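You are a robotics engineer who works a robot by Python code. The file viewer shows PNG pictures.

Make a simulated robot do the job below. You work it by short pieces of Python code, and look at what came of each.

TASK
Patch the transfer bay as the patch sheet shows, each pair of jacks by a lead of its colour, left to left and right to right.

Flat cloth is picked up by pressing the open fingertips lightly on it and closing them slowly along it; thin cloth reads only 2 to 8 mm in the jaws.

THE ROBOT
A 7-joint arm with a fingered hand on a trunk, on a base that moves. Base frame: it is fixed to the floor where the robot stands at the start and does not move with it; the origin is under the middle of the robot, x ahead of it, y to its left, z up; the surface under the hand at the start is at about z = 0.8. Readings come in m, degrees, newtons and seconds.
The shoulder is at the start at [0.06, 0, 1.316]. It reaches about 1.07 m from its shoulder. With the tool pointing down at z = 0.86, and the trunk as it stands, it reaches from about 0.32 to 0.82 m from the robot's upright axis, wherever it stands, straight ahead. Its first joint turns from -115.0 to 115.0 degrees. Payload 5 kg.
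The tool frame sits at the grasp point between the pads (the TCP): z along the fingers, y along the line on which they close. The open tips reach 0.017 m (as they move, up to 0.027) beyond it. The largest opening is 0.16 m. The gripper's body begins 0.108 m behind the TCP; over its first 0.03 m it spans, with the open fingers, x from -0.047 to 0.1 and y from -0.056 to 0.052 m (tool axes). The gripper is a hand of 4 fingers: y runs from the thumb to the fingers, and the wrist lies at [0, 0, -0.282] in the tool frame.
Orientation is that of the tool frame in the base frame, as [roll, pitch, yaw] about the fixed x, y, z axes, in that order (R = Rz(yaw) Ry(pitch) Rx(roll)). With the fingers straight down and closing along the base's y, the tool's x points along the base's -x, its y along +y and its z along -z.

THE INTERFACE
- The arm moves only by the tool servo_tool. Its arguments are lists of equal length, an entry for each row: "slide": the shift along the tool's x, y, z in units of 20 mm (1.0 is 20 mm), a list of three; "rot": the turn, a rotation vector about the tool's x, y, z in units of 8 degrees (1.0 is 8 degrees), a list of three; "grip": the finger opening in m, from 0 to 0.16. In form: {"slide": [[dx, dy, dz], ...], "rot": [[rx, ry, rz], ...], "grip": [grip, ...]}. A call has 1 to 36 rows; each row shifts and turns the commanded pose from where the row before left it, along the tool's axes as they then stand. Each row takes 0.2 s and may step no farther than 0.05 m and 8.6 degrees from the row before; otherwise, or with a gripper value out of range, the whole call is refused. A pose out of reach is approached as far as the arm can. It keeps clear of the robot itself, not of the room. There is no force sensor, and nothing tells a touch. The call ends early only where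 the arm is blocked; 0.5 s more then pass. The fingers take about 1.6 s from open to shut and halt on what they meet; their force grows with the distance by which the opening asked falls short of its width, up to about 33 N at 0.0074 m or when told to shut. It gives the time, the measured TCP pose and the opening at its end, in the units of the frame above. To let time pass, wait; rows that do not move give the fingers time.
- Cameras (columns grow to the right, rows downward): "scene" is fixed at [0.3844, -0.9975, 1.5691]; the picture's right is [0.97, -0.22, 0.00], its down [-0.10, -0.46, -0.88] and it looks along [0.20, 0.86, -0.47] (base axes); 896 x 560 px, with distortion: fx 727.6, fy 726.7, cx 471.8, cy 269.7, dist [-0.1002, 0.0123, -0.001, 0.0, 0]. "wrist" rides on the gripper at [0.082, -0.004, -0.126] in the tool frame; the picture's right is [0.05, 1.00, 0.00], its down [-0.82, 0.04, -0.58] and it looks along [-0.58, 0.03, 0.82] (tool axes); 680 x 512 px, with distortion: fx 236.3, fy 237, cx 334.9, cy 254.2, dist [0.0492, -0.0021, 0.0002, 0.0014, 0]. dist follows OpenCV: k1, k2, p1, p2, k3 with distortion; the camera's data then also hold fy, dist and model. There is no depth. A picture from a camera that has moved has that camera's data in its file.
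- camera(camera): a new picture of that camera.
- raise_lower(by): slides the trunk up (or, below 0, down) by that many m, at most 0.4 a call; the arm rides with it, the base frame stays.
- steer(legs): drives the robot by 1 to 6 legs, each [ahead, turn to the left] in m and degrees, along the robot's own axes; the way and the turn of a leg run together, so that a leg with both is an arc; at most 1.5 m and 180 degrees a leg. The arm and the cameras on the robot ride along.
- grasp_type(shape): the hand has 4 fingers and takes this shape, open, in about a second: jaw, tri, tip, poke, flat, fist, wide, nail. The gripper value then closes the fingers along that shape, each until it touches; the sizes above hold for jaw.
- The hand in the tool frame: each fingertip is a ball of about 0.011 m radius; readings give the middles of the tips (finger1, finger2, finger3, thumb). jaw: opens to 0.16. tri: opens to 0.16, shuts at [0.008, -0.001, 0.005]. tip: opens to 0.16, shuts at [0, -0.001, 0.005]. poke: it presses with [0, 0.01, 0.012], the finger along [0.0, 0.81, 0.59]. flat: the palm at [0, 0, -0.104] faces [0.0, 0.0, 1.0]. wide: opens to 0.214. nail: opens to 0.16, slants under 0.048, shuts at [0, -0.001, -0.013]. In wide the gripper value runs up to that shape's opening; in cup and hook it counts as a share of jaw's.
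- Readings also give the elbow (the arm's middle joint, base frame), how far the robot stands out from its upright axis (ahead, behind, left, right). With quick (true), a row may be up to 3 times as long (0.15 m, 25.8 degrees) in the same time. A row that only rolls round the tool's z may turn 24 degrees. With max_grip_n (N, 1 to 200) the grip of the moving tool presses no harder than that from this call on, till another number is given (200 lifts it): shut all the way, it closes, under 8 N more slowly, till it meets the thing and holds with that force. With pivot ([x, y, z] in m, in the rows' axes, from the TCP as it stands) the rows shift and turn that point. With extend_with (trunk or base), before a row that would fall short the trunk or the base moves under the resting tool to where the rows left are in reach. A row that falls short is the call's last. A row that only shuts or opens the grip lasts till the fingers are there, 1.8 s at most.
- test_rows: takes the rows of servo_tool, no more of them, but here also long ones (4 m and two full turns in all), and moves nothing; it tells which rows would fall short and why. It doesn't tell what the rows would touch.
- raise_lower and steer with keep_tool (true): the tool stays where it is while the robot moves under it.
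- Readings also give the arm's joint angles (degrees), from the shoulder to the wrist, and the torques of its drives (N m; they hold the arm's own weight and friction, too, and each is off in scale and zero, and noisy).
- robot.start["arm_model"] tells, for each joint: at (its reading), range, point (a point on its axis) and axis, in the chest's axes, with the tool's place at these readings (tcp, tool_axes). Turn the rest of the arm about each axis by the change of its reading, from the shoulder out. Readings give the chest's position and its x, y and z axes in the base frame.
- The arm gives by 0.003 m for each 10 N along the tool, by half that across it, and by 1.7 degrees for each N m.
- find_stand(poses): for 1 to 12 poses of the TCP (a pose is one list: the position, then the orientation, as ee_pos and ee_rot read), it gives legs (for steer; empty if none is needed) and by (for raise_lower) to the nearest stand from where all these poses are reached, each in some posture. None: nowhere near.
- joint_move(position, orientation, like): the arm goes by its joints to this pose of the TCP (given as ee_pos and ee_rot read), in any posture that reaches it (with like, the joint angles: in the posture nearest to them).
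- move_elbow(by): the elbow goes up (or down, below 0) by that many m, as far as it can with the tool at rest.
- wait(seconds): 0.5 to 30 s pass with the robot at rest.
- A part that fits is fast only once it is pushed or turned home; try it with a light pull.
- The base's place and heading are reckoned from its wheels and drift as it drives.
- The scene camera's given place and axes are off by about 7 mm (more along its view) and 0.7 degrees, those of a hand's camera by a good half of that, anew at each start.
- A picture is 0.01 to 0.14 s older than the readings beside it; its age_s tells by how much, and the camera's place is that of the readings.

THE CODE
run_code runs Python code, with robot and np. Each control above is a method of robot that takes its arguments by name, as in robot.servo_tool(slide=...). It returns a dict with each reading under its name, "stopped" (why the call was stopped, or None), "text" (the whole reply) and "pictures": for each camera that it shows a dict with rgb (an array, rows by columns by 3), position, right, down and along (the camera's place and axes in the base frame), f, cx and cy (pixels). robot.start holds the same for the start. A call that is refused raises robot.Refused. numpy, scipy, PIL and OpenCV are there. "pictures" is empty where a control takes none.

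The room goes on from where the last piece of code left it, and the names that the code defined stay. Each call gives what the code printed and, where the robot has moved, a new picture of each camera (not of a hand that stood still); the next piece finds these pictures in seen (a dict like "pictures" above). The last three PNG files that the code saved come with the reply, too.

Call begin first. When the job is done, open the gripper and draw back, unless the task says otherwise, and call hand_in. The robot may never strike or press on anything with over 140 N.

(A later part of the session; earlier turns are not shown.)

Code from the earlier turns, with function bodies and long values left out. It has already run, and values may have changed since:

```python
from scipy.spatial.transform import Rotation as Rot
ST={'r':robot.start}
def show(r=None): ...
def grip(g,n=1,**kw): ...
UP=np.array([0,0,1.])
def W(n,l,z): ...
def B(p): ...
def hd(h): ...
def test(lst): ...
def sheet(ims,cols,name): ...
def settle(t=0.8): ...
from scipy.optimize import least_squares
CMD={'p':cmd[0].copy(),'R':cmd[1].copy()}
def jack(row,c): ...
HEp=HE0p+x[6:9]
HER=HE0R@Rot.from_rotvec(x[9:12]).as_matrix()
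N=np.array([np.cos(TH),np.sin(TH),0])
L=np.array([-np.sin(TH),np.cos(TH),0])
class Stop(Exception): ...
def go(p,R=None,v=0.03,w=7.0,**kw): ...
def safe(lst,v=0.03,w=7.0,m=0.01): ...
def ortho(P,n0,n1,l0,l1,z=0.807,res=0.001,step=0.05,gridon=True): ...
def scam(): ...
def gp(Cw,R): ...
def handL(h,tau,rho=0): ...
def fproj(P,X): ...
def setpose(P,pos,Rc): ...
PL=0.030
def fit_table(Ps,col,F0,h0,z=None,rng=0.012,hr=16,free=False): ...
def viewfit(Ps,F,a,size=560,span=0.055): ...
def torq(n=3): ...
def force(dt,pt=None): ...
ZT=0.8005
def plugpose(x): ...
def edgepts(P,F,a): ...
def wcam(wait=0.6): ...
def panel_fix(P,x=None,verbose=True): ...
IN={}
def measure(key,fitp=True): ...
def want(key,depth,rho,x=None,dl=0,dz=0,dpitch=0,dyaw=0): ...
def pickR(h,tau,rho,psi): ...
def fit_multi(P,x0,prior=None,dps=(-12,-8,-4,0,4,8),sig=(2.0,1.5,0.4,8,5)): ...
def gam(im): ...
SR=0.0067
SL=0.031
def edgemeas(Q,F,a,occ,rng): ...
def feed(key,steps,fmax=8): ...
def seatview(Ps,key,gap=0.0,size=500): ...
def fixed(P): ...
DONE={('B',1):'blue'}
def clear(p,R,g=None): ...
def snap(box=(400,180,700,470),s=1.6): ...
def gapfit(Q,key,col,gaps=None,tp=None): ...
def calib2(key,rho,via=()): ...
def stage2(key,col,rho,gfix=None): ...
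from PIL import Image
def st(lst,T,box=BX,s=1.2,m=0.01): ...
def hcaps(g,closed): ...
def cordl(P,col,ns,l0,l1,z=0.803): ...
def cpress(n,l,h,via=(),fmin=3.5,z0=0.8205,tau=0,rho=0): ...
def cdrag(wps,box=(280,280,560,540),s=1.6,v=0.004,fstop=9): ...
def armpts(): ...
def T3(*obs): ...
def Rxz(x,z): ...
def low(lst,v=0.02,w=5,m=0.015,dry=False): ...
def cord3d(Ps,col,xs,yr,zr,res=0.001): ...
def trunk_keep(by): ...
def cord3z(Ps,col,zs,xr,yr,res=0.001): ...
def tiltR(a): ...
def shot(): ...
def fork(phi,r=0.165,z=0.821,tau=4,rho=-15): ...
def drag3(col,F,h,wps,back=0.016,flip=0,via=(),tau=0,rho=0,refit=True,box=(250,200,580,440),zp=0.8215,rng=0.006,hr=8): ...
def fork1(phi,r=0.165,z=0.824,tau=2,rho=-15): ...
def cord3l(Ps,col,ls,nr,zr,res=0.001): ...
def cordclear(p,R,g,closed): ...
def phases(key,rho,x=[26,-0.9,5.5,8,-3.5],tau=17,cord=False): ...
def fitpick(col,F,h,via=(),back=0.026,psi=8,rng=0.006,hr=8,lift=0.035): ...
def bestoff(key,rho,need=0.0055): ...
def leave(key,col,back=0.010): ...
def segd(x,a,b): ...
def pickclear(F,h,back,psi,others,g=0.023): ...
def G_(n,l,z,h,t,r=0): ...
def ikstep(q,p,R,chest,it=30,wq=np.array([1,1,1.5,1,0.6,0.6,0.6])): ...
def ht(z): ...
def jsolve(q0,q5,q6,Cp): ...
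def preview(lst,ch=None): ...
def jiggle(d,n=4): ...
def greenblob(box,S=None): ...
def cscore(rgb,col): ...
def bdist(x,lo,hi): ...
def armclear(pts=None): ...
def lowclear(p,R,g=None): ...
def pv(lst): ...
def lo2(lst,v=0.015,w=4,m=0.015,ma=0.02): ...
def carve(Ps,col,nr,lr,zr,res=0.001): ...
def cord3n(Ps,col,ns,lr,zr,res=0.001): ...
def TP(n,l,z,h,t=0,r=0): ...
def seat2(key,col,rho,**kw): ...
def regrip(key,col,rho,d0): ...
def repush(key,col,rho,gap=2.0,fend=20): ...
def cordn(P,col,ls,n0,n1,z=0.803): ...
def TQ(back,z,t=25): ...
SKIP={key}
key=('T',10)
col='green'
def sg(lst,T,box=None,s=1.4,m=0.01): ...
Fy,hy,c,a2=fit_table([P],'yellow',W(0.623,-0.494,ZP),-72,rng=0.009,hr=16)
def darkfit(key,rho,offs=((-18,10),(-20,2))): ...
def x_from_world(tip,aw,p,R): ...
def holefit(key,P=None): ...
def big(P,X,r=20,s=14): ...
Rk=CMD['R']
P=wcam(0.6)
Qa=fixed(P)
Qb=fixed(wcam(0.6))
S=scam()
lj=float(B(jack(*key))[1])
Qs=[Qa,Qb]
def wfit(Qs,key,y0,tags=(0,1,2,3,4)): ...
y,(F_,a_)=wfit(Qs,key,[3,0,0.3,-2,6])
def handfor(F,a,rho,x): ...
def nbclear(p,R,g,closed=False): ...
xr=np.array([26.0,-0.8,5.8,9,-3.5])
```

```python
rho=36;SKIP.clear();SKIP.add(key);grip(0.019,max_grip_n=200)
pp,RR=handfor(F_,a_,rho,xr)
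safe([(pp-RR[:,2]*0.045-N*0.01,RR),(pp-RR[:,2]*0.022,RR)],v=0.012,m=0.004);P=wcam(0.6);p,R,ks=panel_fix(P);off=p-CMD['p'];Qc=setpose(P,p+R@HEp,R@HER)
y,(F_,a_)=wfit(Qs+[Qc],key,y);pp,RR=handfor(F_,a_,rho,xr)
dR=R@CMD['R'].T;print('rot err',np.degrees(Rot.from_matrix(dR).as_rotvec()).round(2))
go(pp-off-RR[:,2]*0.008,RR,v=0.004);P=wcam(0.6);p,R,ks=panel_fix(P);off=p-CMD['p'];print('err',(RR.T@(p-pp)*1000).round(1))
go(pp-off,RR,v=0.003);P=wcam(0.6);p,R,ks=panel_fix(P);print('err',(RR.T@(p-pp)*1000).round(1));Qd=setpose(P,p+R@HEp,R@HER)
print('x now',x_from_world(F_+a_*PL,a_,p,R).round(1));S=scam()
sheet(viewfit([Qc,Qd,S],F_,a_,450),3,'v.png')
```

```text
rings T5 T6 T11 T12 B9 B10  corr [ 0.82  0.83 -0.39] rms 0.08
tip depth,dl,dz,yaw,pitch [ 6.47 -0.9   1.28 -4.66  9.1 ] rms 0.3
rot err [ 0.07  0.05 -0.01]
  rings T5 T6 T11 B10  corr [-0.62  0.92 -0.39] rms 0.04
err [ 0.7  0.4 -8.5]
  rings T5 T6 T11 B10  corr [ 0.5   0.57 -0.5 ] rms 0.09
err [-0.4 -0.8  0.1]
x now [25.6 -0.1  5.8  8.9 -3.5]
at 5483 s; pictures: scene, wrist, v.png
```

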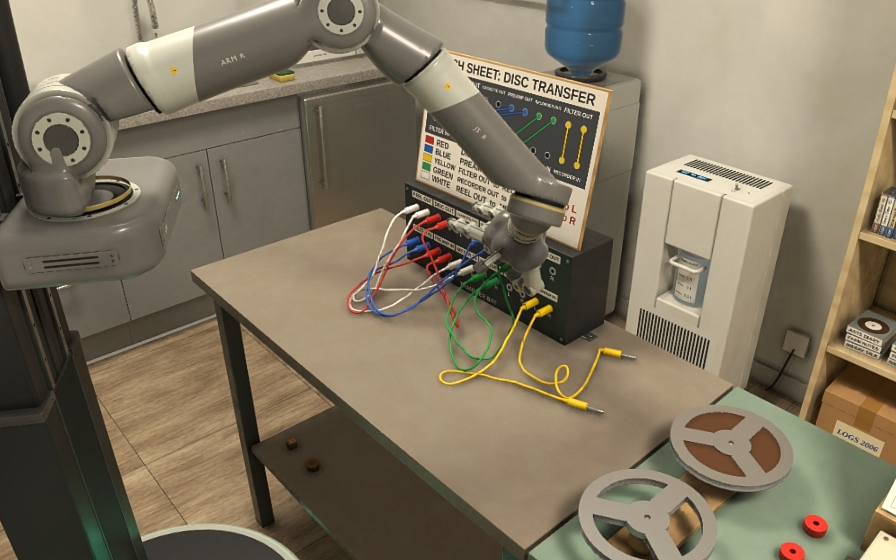

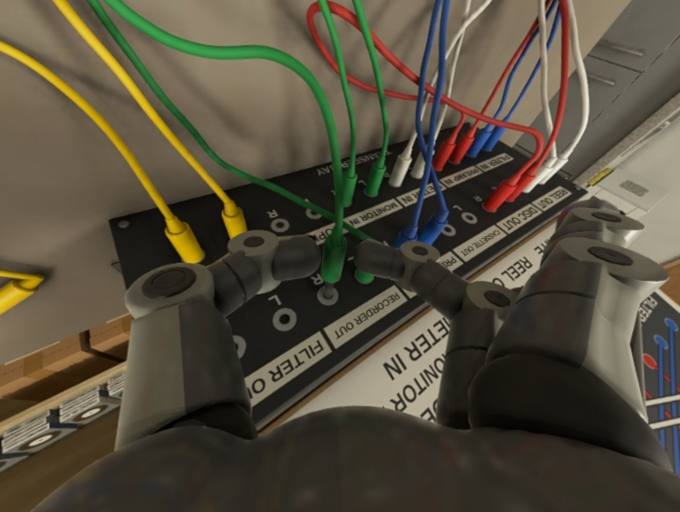

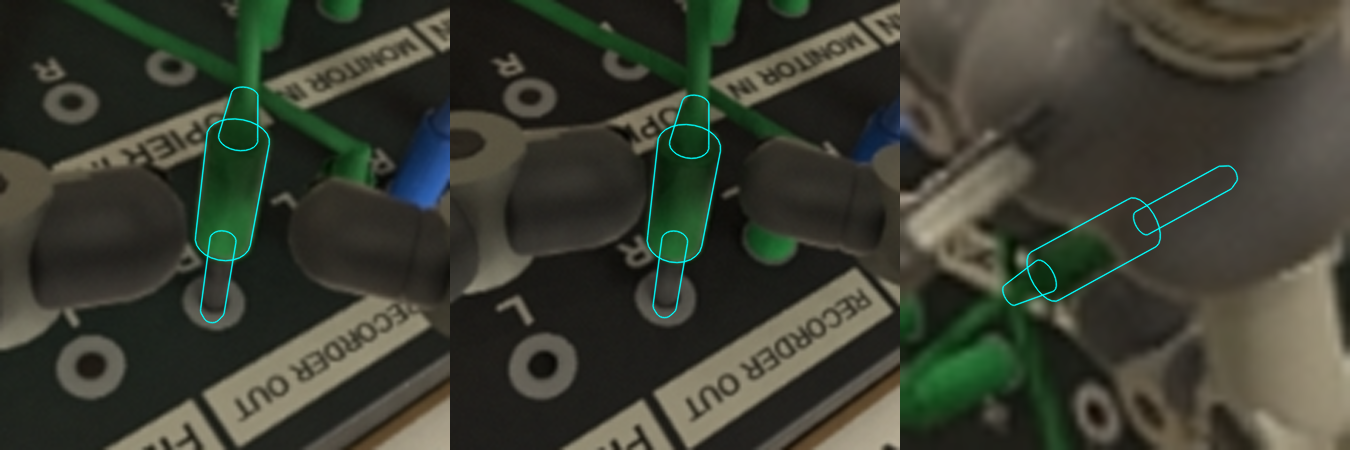

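```python
IN['t0']=t0=torq(4)
grip(0.0,max_grip_n=5);settle(0.5);print(ST['r']['grip_width'],force(torq(3)-t0).round(1))
grip(0.0,max_grip_n=12);settle(0.5);print(ST['r']['grip_width'],force(torq(3)-t0).round(1))
IN['x']=x_from_world(F_+a_*PL,a_,p,R);v=[measure(key,False)]
piv=F_+a_*(PL-0.004);pc=CMD['p'].copy();Rc=CMD['R'].copy();ax=np.cross(a_,N);ang=np.arcsin(np.linalg.norm(ax));ax/=np.linalg.norm(ax)
shift=jack(*key)+N*0.0025-piv;shift-=N*(shift@N);print('piv',B(piv-jack(*key))*1000,np.degrees(ang))
for u in (0.33,0.66,1.0):
    dR=Rot.from_rotvec(ax*ang*u).as_matrix();pv=piv-off
    go(pv+dR@(pc-pv)+shift*u,dR@Rc,v=0.002,w=0.7);v.append(measure(key,False));print(u,ST['r']['grip_width'],force(torq(2)-t0).round(1))
    if ST['r']['grip_width']<0.002: break
xh,yh=holefit(key);sheet([gam(i) for i in v],4,'v.png')
```

```text
0.0066 [ 0.1 -0.3 -0.7]
0.0047 [-0.3 -1.1 -0.6]
  rings T5 T6 T11 B10  corr [ 0.05  0.93 -0.21] rms 0.09
  x [25.57 -0.07  5.79  8.94 -3.53] tip-hole [ 6.46 -1.35  1.19] axis deg [-4.7  8.9] 
piv [ 2.5293 -0.5832  0.6594] 10.119878962457202
  rings T5 T6 T11 B9  corr [ 0.11  0.56 -0.35] rms 0.1
  x [25.57 -0.07  5.79  8.94 -3.53] tip-hole [ 6.42 -0.98  0.74] axis deg [-3.4  6.1] 
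0.33 0.0046 [ 0.2 -0.5 -1.9]
  rings T5 T6 T11 B9  corr [-0.44 -0.13 -0.47] rms 0.01
  x [25.57 -0.07  5.79  8.94 -3.53] tip-hole [ 6.9  -0.42  0.06] axis deg [-1.7  2.9] 
0.66 0.0047 [-0.3 -0.9 -1.7]
  rings T5 T6 T11 B9  corr [-0.39  0.91 -0.07] rms 0.02
  x [25.57 -0.07  5.79  8.94 -3.53] tip-hole [ 7.32 -0.2  -0.6 ] axis deg [-0.1 -0.2] 
1.0 0.0047 [-0.3  0.3 -2.9]
28.0 depth,dl,dz,yaw,pitch [ 7.   0.1  0.3 -0.1  1.2] x [25.1 -0.1  6.3  7.8 -2.7]
27.6 depth,dl,dz,yaw,pitch [ 6.9  0.   0.3 -0.1  1.1] x [25.  -0.1  6.2  7.9 -2.7]
26.8 depth,dl,dz,yaw,pitch [ 6.7 -0.1  0.5 -0.1  1.3] x [24.8 -0.2  6.1  7.8 -2.7]
at 5501 s; pictures: scene, wrist, v.png
```

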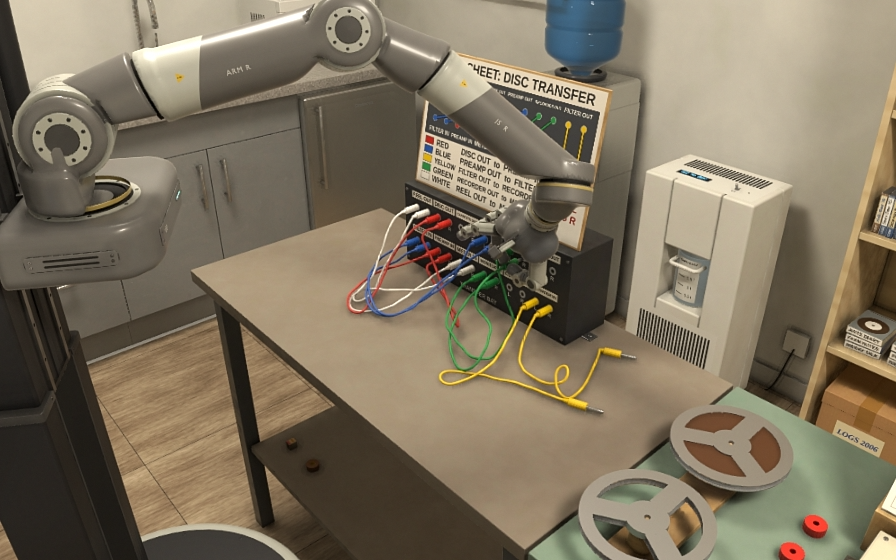

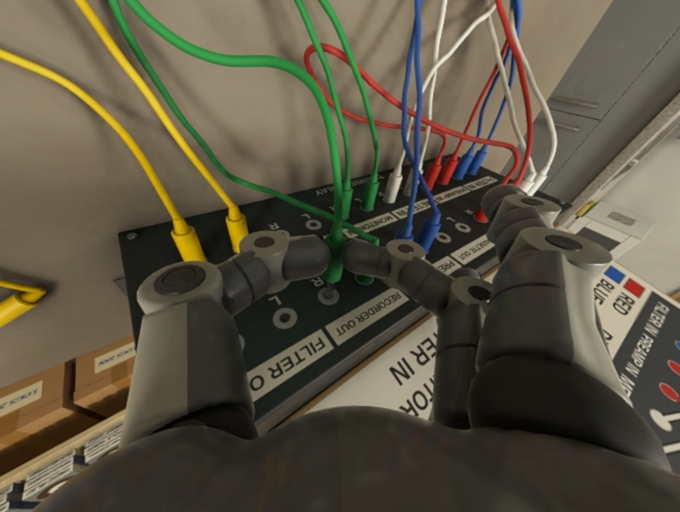

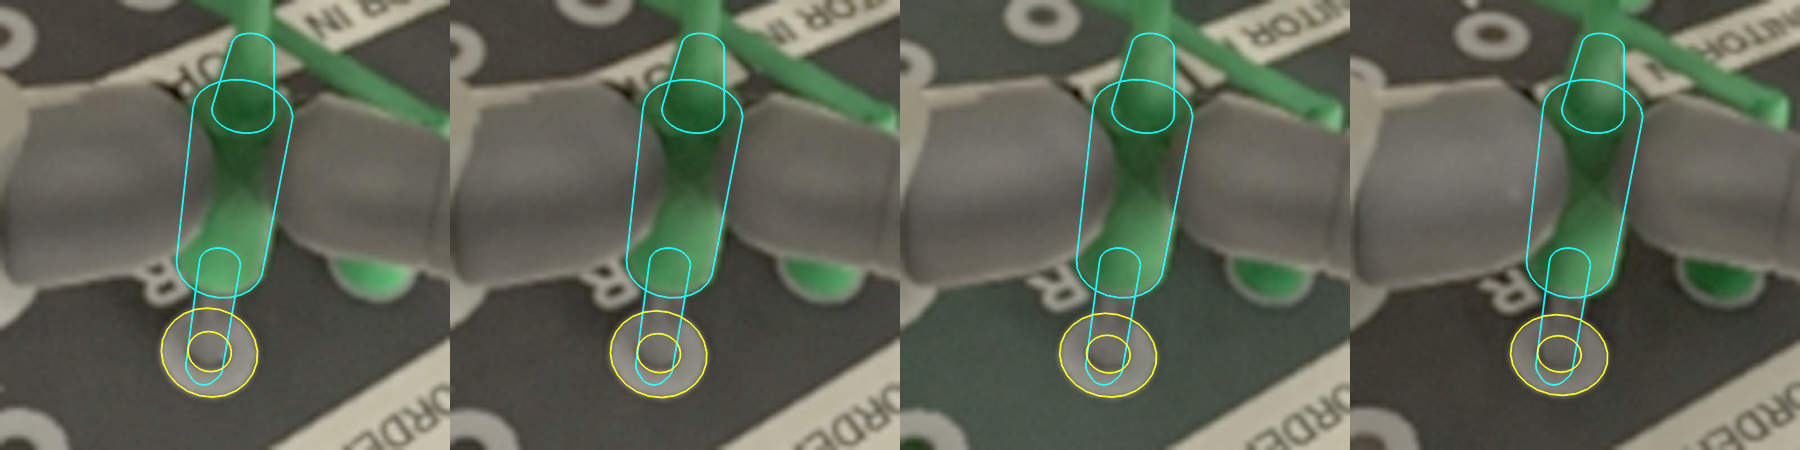

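```python
go(CMD['p']+UP*0.0005,v=0.002);IN['t0']=torq(3);v=feed(key,[1.2],fmax=6)
grip(0.0,max_grip_n=22);print(ST['r']['grip_width'],force(torq(2)-IN['t0']).round(1))
for i in range(5):
    v+=feed(key,[1.3],fmax=8);f=force(torq(2)-IN['t0'])
    if IN['e'][0]>11 or clear(IN['p'],IN['R'])[0][0]<0.0045 or np.linalg.norm(f)>8: break
xh,yh=holefit(key);sheet([gam(i) for i in v][-4:],4,'v.png')
```

```text
rings T5 T6 T11 B9  corr [-0.52  1.48 -0.05] rms 0.04
  x [25.57 -0.07  5.79  8.94 -3.53] tip-hole [ 8.2   0.3  -0.77] axis deg [-0.2 -0.2] 
force [-0.1 -0.5 -0.5] 0.0046 clear [(9.6, 's3/bay'), (27.8, 's3/sheet')]
0.0036 [-0.3 -0.9 -0.6]
  rings T5 T6 T11 B9  corr [-0.5   1.4  -0.07] rms 0.03
  x [25.57 -0.07  5.79  8.94 -3.53] tip-hole [ 8.52  0.11 -0.64] axis deg [-0.3 -0.3] 
force [-0.7 -1.7 -1. ] 0.0029 clear [(9.1, 's3/bay'), (27.2, 's3/sheet')]
  rings T5 T6 T11 B9  corr [-0.06  0.62 -1.1 ] rms 0.04
  x [25.57 -0.07  5.79  8.94 -3.53] tip-hole [ 8.8  -0.18 -0.49] axis deg [-0.2 -0.4] 
force [-2.2 -1.1 -1.2] 0.0029 clear [(8.8, 's3/bay'), (26.9, 's3/sheet')]
  rings T5 T6 T11 B9  corr [-0.11  0.66 -1.05] rms 0.05
  x [25.57 -0.07  5.79  8.94 -3.53] tip-hole [ 9.35 -0.15 -0.4 ] axis deg [-0.3 -0.4] 
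force [-3.2 -1.5 -1.4] 0.0029 clear [(8.2, 's3/bay'), (26.3, 's3/sheet')]
  rings T5 T6 T11 B9  corr [-0.04  1.13 -0.27] rms 0.06
  x [25.57 -0.07  5.79  8.94 -3.53] tip-hole [10.86 -0.43 -0.21] axis deg [-0.2 -0.4] 
force [-3.9 -1.2 -1.3] 0.0029 clear [(6.9, 's3/bay'), (25.0, 's3/sheet')]
  rings T6 T11 B9  corr [-1.48  1.28 -0.48] rms 0.02
  x [25.57 -0.07  5.79  8.94 -3.53] tip-hole [12.56 -0.62 -0.04] axis deg [-0.1 -0.4] 
force [-3.7 -1.1 -0.9] 0.0031 clear [(5.2, 's3/bay'), (23.3, 's3/sheet')]
20.6 depth,dl,dz,yaw,pitch [6.9 0.1 0.1 0.2 0. ] x [19.9  0.1  6.2  8.8 -3. ]
18.3 depth,dl,dz,yaw,pitch [12.2 -0.3 -0.5 -0.9 -0.9] x [25.2  0.8  6.4  8.9 -4.4]
16.8 depth,dl,dz,yaw,pitch [0.9 0.3 0.3 3.3 2.3] x [13.9 -2.5  6.3  8.7  0.8]
at 5522 s; pictures: scene, wrist, v.png
```

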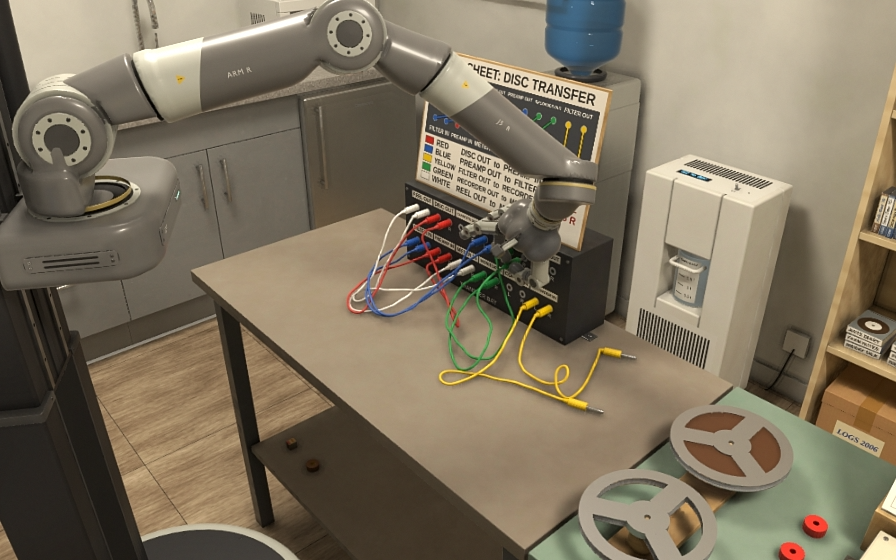

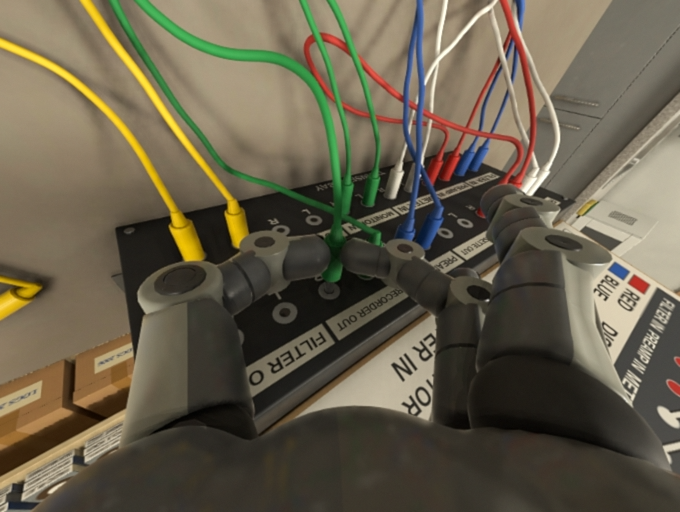

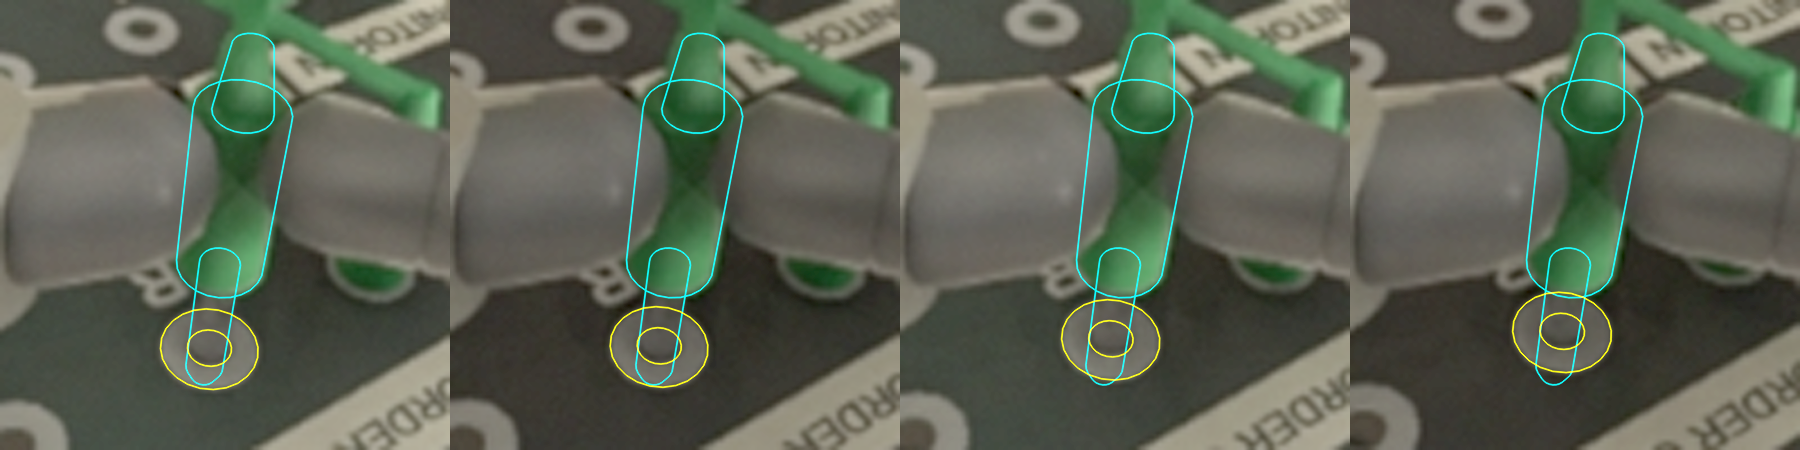

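```python
go(CMD['p']-N*0.0006);grip(0.013,max_grip_n=200);g=gapfit(fixed(wcam()),key,col);print('gap',g)
rho=34
if g<=19:
    ok,v=stage2(key,col,rho,gfix=min(g,19));print(ok,len(v));sheet(v,min(4,len(v)),'a.png')
```

```text
rings T5 T6 T11 B9  corr [-0.78  0.1  -1.17] rms 0.04
gap 17.5
  rings T5 T6 T11 B9  corr [-0.59  1.34 -0.96] rms 0.03
  rings T5 T6 T11  corr [-0.09  0.4  -1.13] rms 0.04
gap 18.5 off [ 0.8519 -0.1162 -3.3556]
  rings T5 T6 T11  corr [-0.22  1.25  0.  ] rms 0.03
pinch [-57.5  -1.1   1.6] 0.0
  pinch [-55.5  -1.3   2.1] f [-2.   0.6 -1.1] w 0.0 clr [(21, 's3/bay')] 4
  pinch [-53.5  -1.2   2.3] f [-3.3  1.1 -1.1] w 0.0 clr [(19, 's3/bay')] 5
  pinch [-53.1  -1.5   1.5] f [-6.4  1.8 -0.5] w 0.0 clr [(18, 's3/bay')] 5
  pinch [-52.4  -1.7   1. ] f [-11.9   2.2   0.1] w 0.0 clr [(17, 's3/bay')] 5
  pinch [-51.8  -1.7   0.8] f [-18.2   2.6   1.2] w 0.0 clr [(17, 's3/bay')] 5
  pinch [-50.3  -1.2   0.3] f [-21.5   3.1   1.2] w 0.0 clr [(15, 's3/bay')] 5
  pinch [-43.   -1.1   1. ] f [-13.6   2.1   0.5] w 0.0 clr [(8, 's3/bay')] 5
  pinch [-42.8  -1.2   1. ] f [-14.3   2.8   0.3] w 0.0 clr [(8, 's3/bay')] 5
  pinch [-40.1  -1.3   0.9] f [-13.5   3.2  -0.9] w 0.0 clr [(5, 's3/bay')] 5
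  pinch [-40.1  -1.4   0.8] f [-18.2   3.5  -0. ] w 0.0 clr [(5, 's3/bay')] 5
  rings T5 T6 T11 B9 B10  corr [-0.42  0.61 -0.86] rms 0.03
gap wrist 0.5 scene 1.5
True 4
at 5556 s; pictures: scene, wrist, a.png
```

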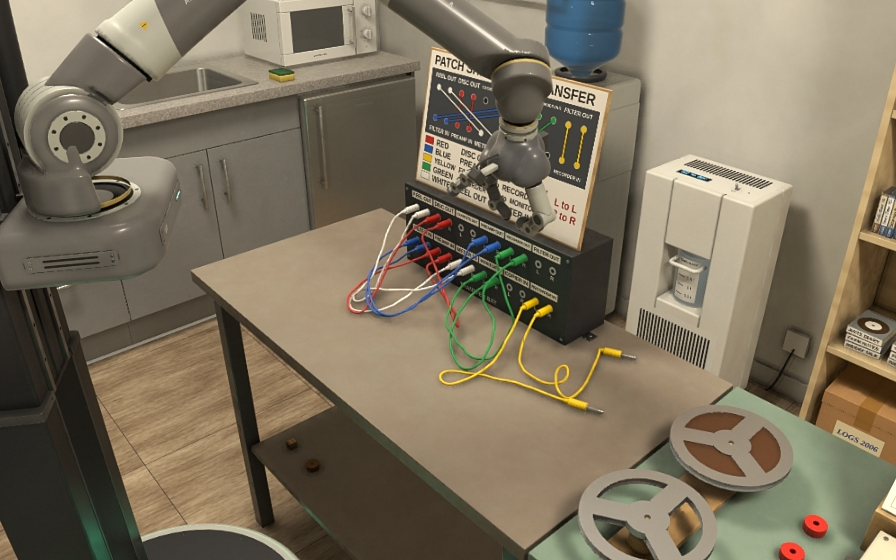

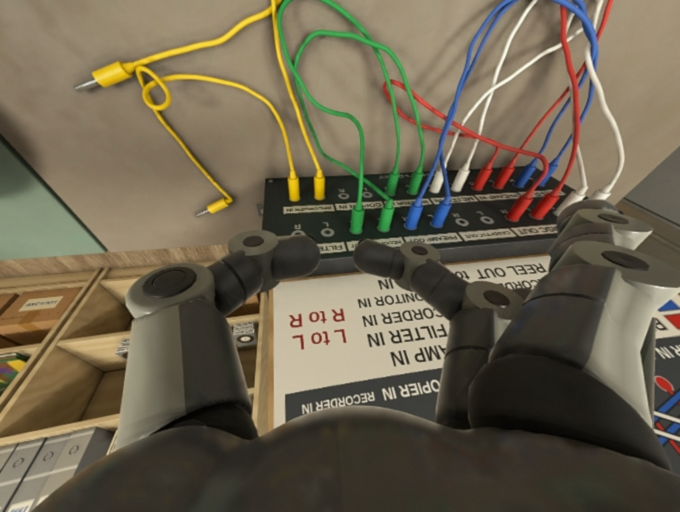

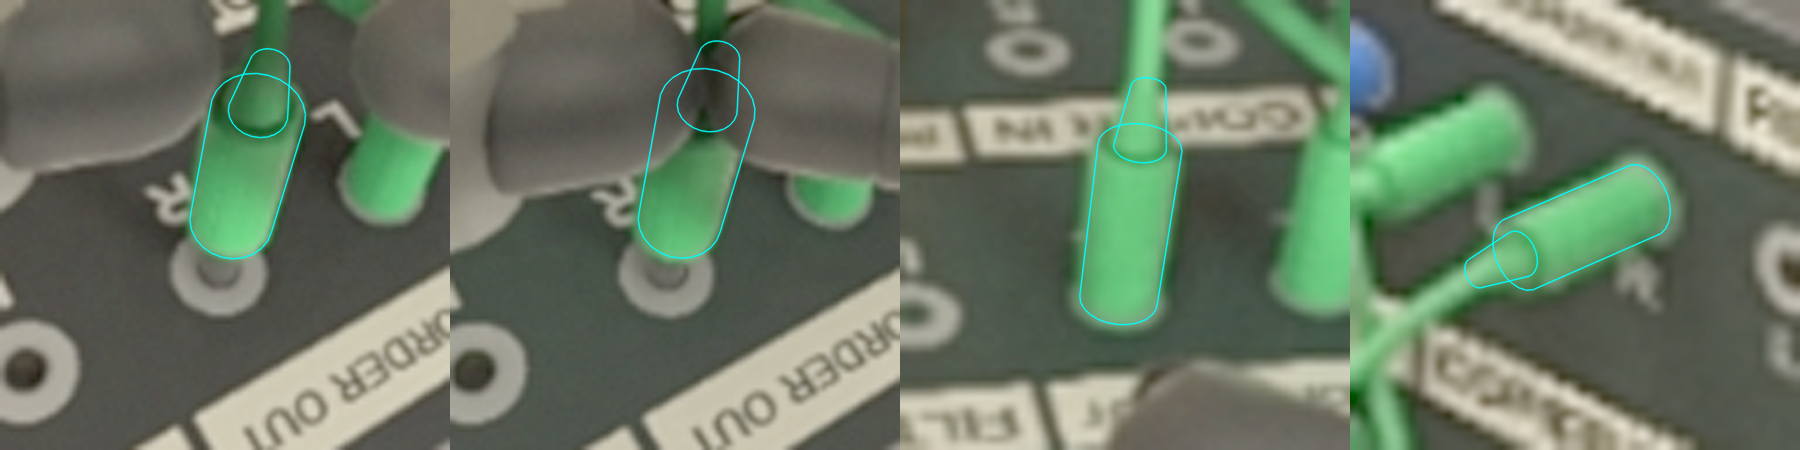

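```python
key=('T',11);col='yellow';rho=34;SKIP.clear()
via=[TP(0.60,-0.36,1.03,-35),TP(0.61,-0.46,0.95,-70)]
preview(via+[TP(0.618,-0.4755,0.82,-72),TP(0.54,-0.49,0.82,-78),TP(0.452,-0.478,0.82,-82)])
F,h=drag3('yellow',Fy,hy,[(0.585,-0.485,-74),(0.53,-0.49,-78),(0.455,-0.48,-82)],back=0.014,flip=0,via=via,box=(400,300,675,500),rng=0.003,zp=0.8225)
```

```text
[ -22.   53.  -37.   82. -127.  -66.   90.] elbow [ 0.37 -0.1   1.51] wrist [ 0.6  -0.36  1.32]
   [ -11.   69.  -37.   63. -120.  -71.  122.] elbow [ 0.4  -0.17  1.41] wrist [ 0.61 -0.46  1.24]
   [  -6.   86.  -36.   48. -117.  -67.  125.] elbow [ 0.4  -0.21  1.3 ] wrist [ 0.62 -0.48  1.11]
   [  -6.   79.  -36.   66. -115.  -58.  115.] elbow [ 0.4  -0.21  1.34] wrist [ 0.54 -0.49  1.11]
   [  -7.   73.  -36.   85. -110.  -49.  101.] elbow [ 0.39 -0.2   1.38] wrist [ 0.45 -0.48  1.11]
every row is in reach
look [ 0.6214 -0.4892  0.8072] -70.8 -1.29
press [-0.3 -0.1  1.1] 0.8239 0.0042
press [-0.8 -0.3  2.8] 0.8226 0.0042
after [ 0.4481 -0.4902  0.8072] -114.4 -1.22
at 5588 s; pictures: scene, wrist, o.png, v.png
```

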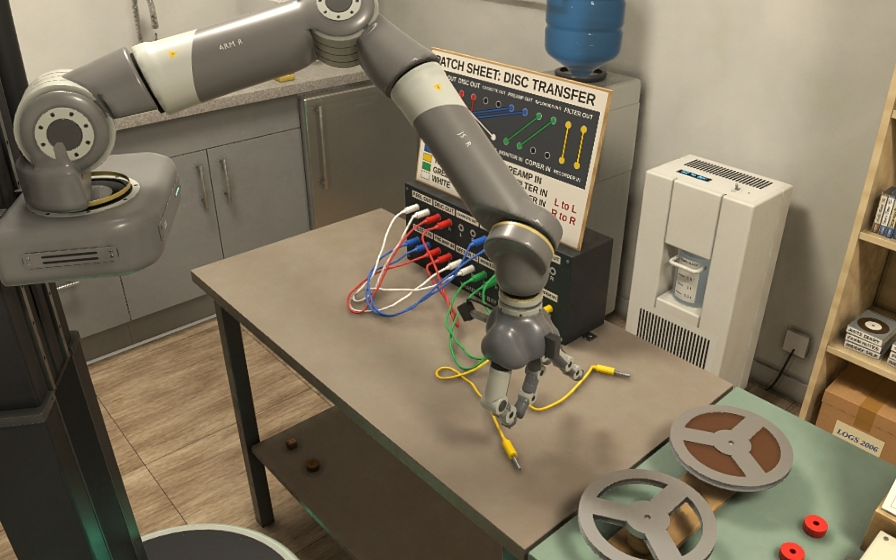

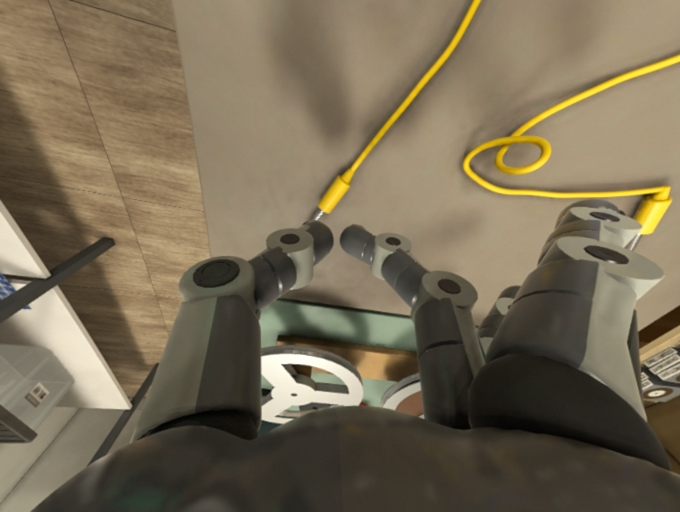

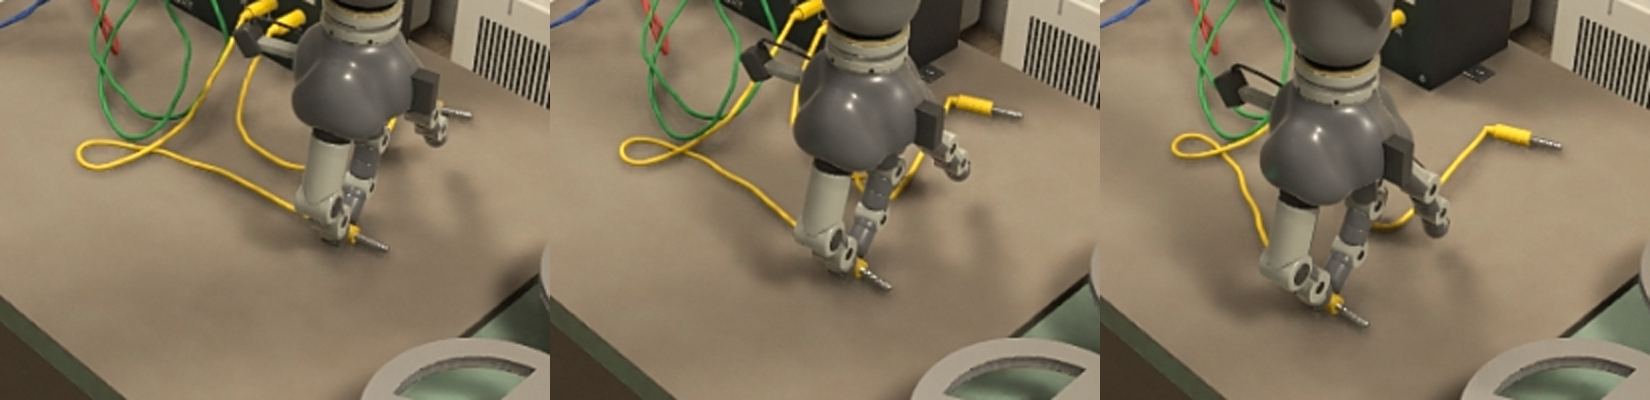

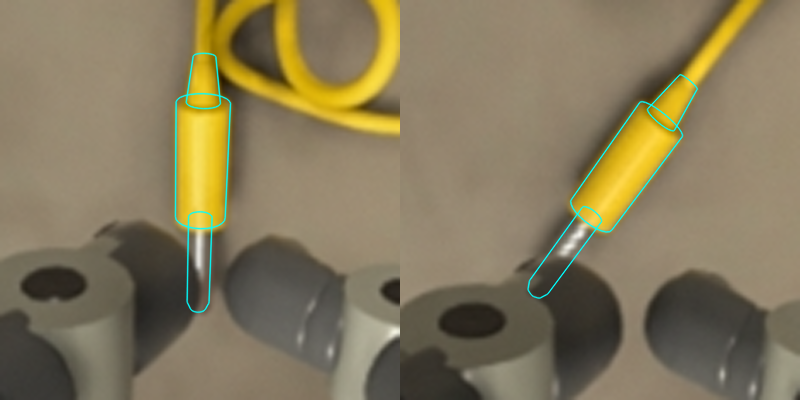

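```python
safe([TP(0.47,-0.46,0.98,-90)],v=0.02);P=wcam(0.6);S=scam()
F,h,c,a=fit_table([P],'yellow',F,h,rng=0.006,hr=8);print(B(F),h,c)
sheet([ortho(P,0.33,0.85,-0.66,-0.10),ortho(S,0.33,0.85,-0.66,-0.10)],2,'a.png')
R=pickR(h,10,1.8,8);Cw=F-hd(h)*0.026;Cw[2]=ZT+0.013
preview([gp(Cw+UP*0.09,R),gp(Cw,R),G_(0.47,-0.45,0.88,-90,8,2),G_(0.53,-0.42,0.93,-55,8,5),G_(0.585,-0.37,0.975,-22,8,12),G_(0.62,-0.30,1.0,0,8,25),G_(0.648,-0.27,0.985,5,8,33),want(key,0.006,34,x=np.array([22.5,-1,6,0,0.5])),want(('T',12),0.006,34,x=np.array([22.5,-1,6,0,0.5]))])
```

```text
[ 0.4479 -0.4908  0.8072] -114.7422473296458 -1.1894857172820674
   [ -21.   70.  -48.   95. -103.  -45.  123.] elbow [ 0.42 -0.12  1.41] wrist [ 0.47 -0.42  1.17]
   [-19.  80. -45.  89. -96. -41. 120.] elbow [ 0.43 -0.13  1.34] wrist [ 0.47 -0.42  1.08]
   [-20.  71. -46.  96. -97. -45. 101.] elbow [ 0.42 -0.12  1.41] wrist [ 0.46 -0.41  1.15]
   [-22.  65. -45.  95. -95. -50.  70.] elbow [ 0.41 -0.11  1.45] wrist [ 0.49 -0.4   1.2 ]
   [-21.  62. -44.  89. -94. -66.  49.] elbow [ 0.4  -0.11  1.46] wrist [ 0.53 -0.41  1.24]
   [-18.  64. -40.  78. -89. -88.  47.] elbow [ 0.4  -0.13  1.45] wrist [ 0.58 -0.41  1.24]
   [ -15.   71.  -37.   66.  -83. -100.   54.] elbow [ 0.41 -0.15  1.4 ] wrist [ 0.62 -0.42  1.21]
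   [ -11.   83.  -35.   42.  -82. -108.   75.] elbow [ 0.41 -0.18  1.32] wrist [ 0.69 -0.41  1.17]
   [  -5.   88.  -35.   29.  -80. -114.   82.] elbow [ 0.39 -0.21  1.29] wrist [ 0.69 -0.45  1.17]
every row is in reach
at 5590 s; pictures: scene, wrist, a.png
```

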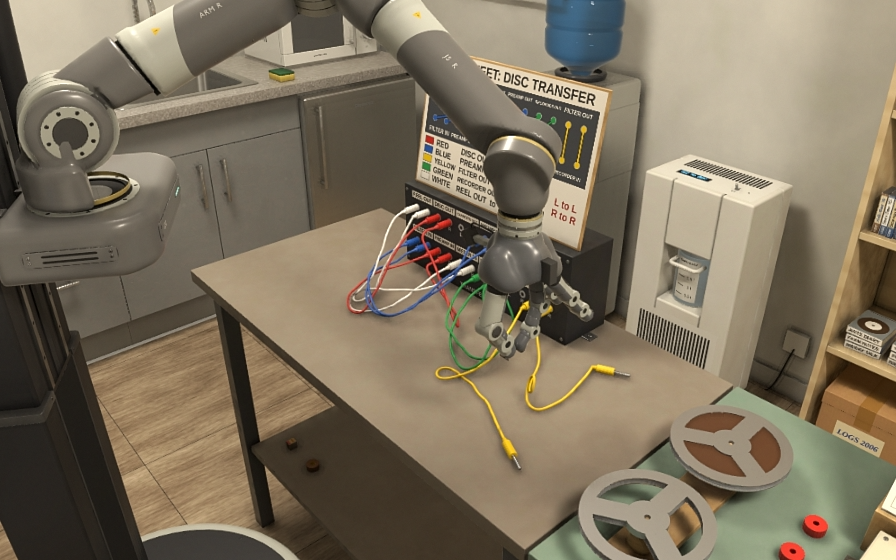

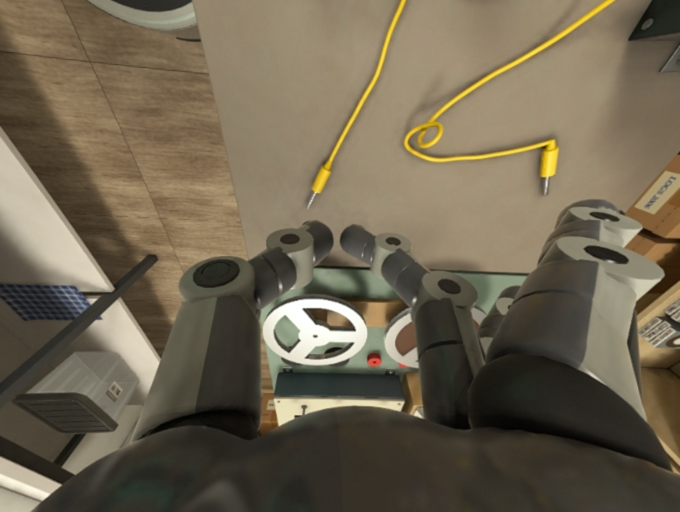

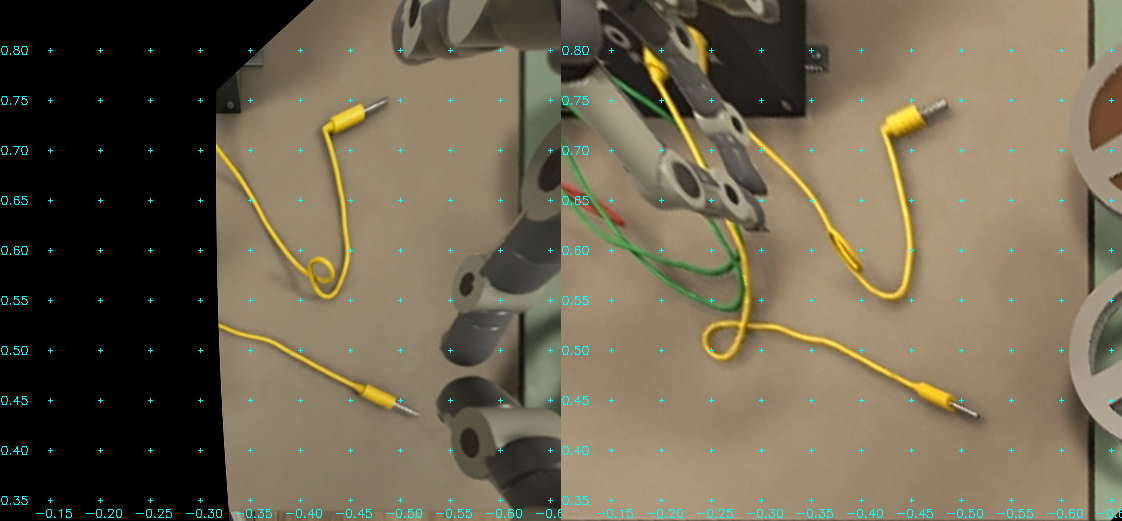

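```python
v=fitpick(col,F,h,back=0.026,psi=8,rng=0.004)
sheet(v,min(4,len(v)),'v.png');show();print(IN['x'])
```

```text
fit [ 0.4473 -0.4908  0.8072] -114.7 -1.02
fit [ 0.4473 -0.4908  0.8072] -114.7 0 shift [0. 0. 0.] off [ 0.6714 -0.6532  0.2814] [-19.2, 76.9, -45.3, 90.9, -98.7, -42.1, 120.5]
  z 0.8135 cmd 0.8145 f [0.1 0.1 0.2]
  z 0.8139 cmd 0.8133 f [ 0.1 -0.1  0.4]
  z 0.8138 cmd 0.8121 f [-0.3 -0.1  2.4]
  z 0.812 cmd 0.8109 f [-0.3  0.4  3.5]
  z 0.8119 cmd 0.8097 f [-1.6  1.1  8.2]
pinch-aim [-1.5  0.  -1.6]
  cands [(53.0, 26.9, 9.2), (52.8, 27.0, 9.2), (52.7, 26.9, 9.2)]
width 0.0098 0.0058 x [26.95 -1.15  6.1   9.19 -4.85] {0: (7.0, -0.03), 1: (4.0, 0.03), 2: (15.1, 0.15), 3: (11.0, -0.05), 4: (2.0, -0.3), 5: (8.3, 0.05)}
t 5613.2 p [0.6314, -0.1806, 0.8311] [178.2, 10.1, 102.6] g 0.0058 q [-19.6, 76.3, -45.6, 91.7, -98.7, -42.3, 120.4]
[26.9466 -1.1457  6.0995  9.1903 -4.8478]
at 5613 s; pictures: scene, wrist, v.png
```

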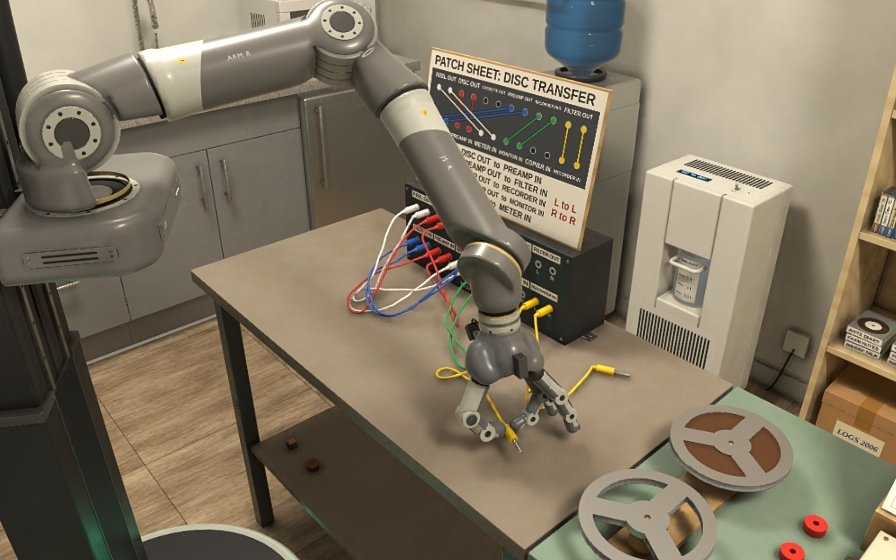

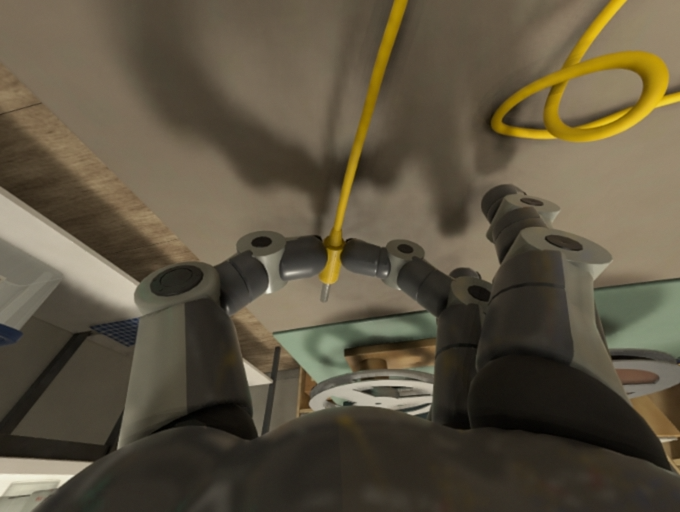

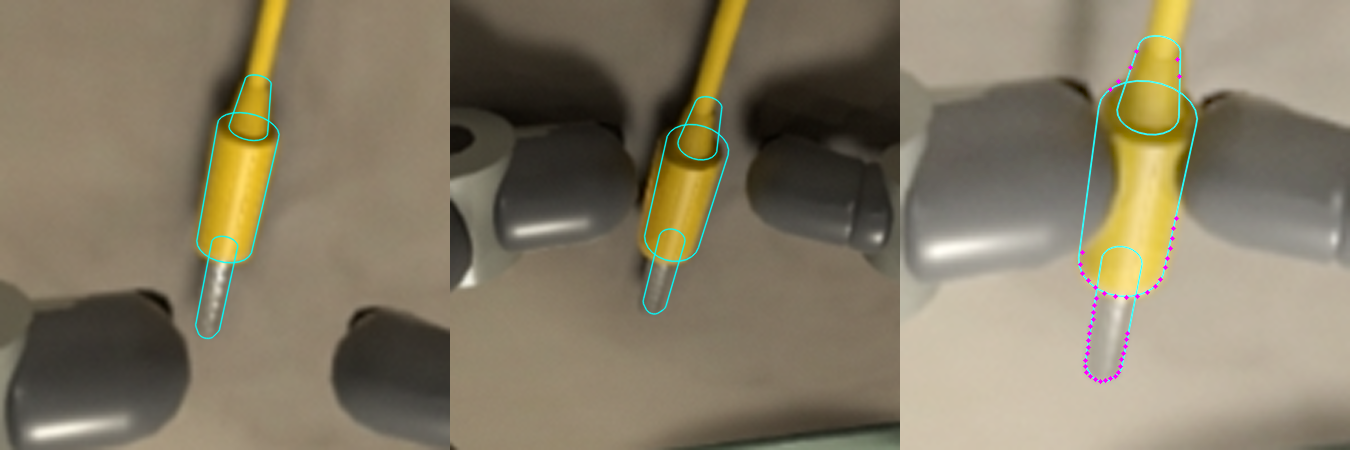

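```python
lst=[G_(0.462,-0.462,0.885,-100,8,2),G_(0.53,-0.435,0.93,-62,8,5),G_(0.585,-0.385,0.97,-28,8,12),G_(0.62,-0.31,0.995,0,8,25)]
ims=[];BX=(380,190,680,490)
for q_ in lst: st([q_],3.5,BX,1.45)
P=wcam(0.5);x,info,mw=fit_multi(P,IN['x'],dps=(-6,-3,0,3));print(x.round(2))
sheet(ims,4,'v.png')
```

```text
w 0.0059 [ 0.462 -0.462  0.885]
w 0.0059 [ 0.53  -0.435  0.93 ]
w 0.0059 [ 0.585 -0.385  0.97 ]
w 0.0055 [ 0.62  -0.31   0.995]
  cands [(27.0, 25.1, 1.7), (24.0, 26.4, 13.7), (23.9, 25.6, 5.6), (21.4, 25.7, 6.1)]
[25.11 -1.74  6.15  1.72 -5.68]
at 5629 s; pictures: scene, wrist, v.png
```

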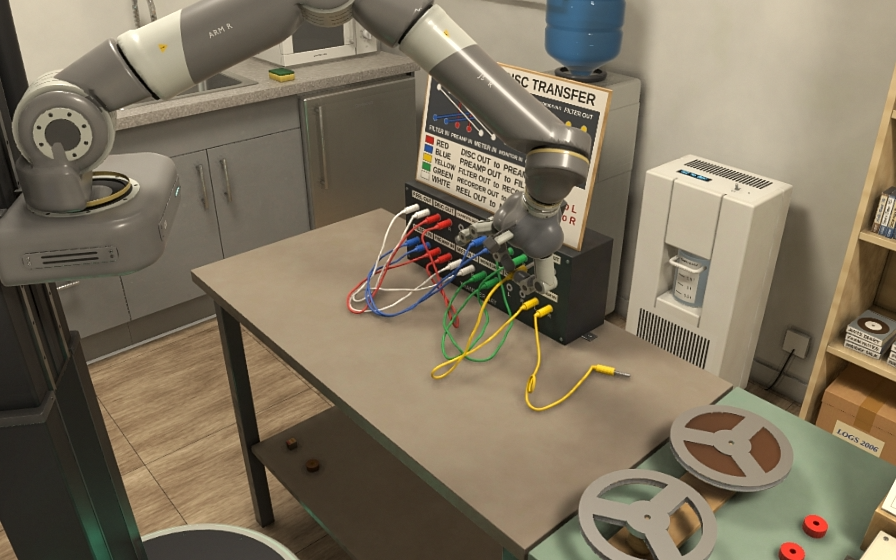

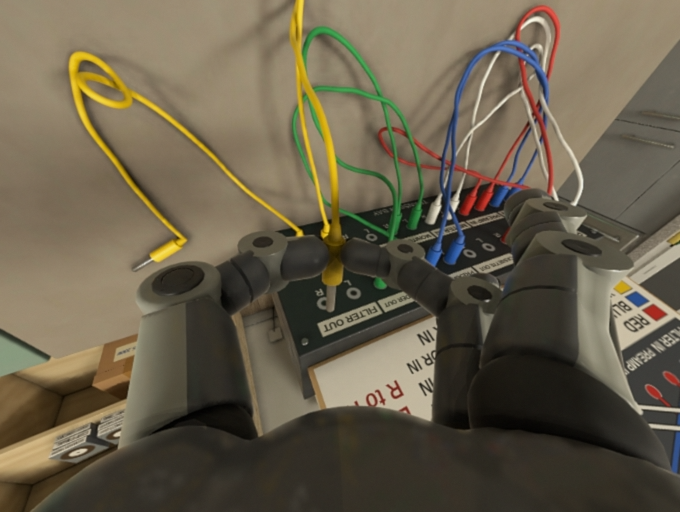

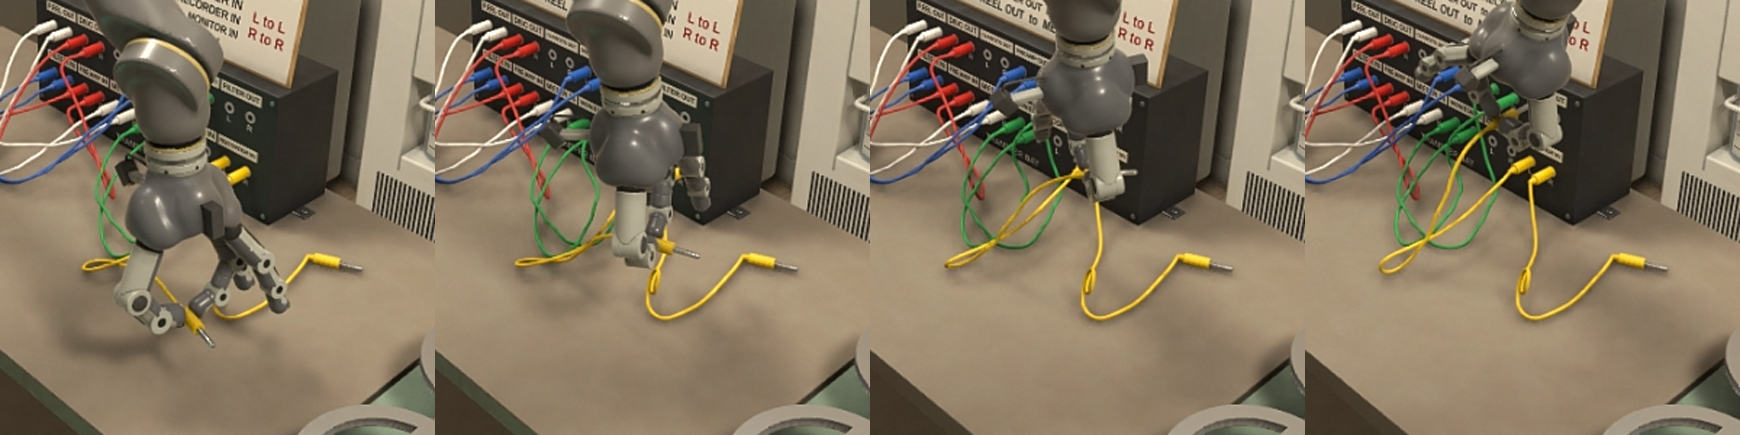

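```python
IN['x']=np.array([24.5,-1.0,6.0,4,-2.0]);SKIP.clear();SKIP.add(key)
v0=calib2(key,rho,via=[G_(0.648,-0.27,0.985,5,8,33)]);sheet(v0,4,'a.png')
for r_ in (34,38,42,46):
    p2,R2=want(key,0.011,r_,x=IN['xs'][1]);print(r_,[(round(c*1000,1),n) for c,n in clear(p2,R2)[:3]],nbclear(p2,R2,0.004,True),test([(p2,R2)])[:90].split('\n')[0])
```

```text
cands [(49.9, 22.6, -5.2, -0.2), (49.9, 22.7, -5.1, -0.1), (49.8, 22.6, -5.2, -0.2), (49.8, 22.6, -5.1, -0.2), (49.7, 22.6, -5.1, -0.1), (49.7, 22.6, -5.2, -0.2)]
x [22.64 -0.9   6.02 -5.18 -0.15] {0: (9.0, -0.09), 1: (6.0, -0.03), 2: (16.7, -0.12), 3: (11.0, 0.04), 4: (2.0, 0.36), 5: (7.3, -0.18)}
  cands [(64.2, 23.9, -1.1, -0.1), (64.2, 23.9, -1.2, -0.1), (64.2, 23.9, -1.2, -0.1), (64.2, 23.9, -1.2, -0.1), (64.2, 23.9, -1.2, -0.1), (64.1, 23.9, -1.1, -0.1)]
x [23.89 -1.07  5.95 -1.15 -0.12] {0: (9.0, -0.17), 1: (6.0, -0.19), 2: (21.4, 0.21), 3: (11.0, -0.06), 4: (2.0, -0.13), 5: (9.0, 0.02)}
tip diff 3.8 w 0.0054
34 [(2.4, 's3/bay'), (10.5, 'box/sheet'), (11.6, 'body/sheet')] (11.7, 'fi', ('T', 10)) every row is in reach
38 [(2.4, 's3/bay'), (10.5, 'box/sheet'), (11.6, 'body/sheet')] (13.4, 'fi', ('T', 10)) every row is in reach
42 [(3.5, 's3/bay'), (10.5, 'box/sheet'), (11.6, 'body/sheet')] (15.0, 'fi', ('T', 10)) every row is in reach
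46 [(6.3, 's3/bay'), (10.5, 'box/sheet'), (11.5, 'body2/bay')] (16.4, 'fi', ('T', 10)) would fall short: row 1 (row 1: the arm is stretched; short by 0.007 m and 2.0 degrees; th
at 5638 s; pictures: scene, wrist, a.png
```

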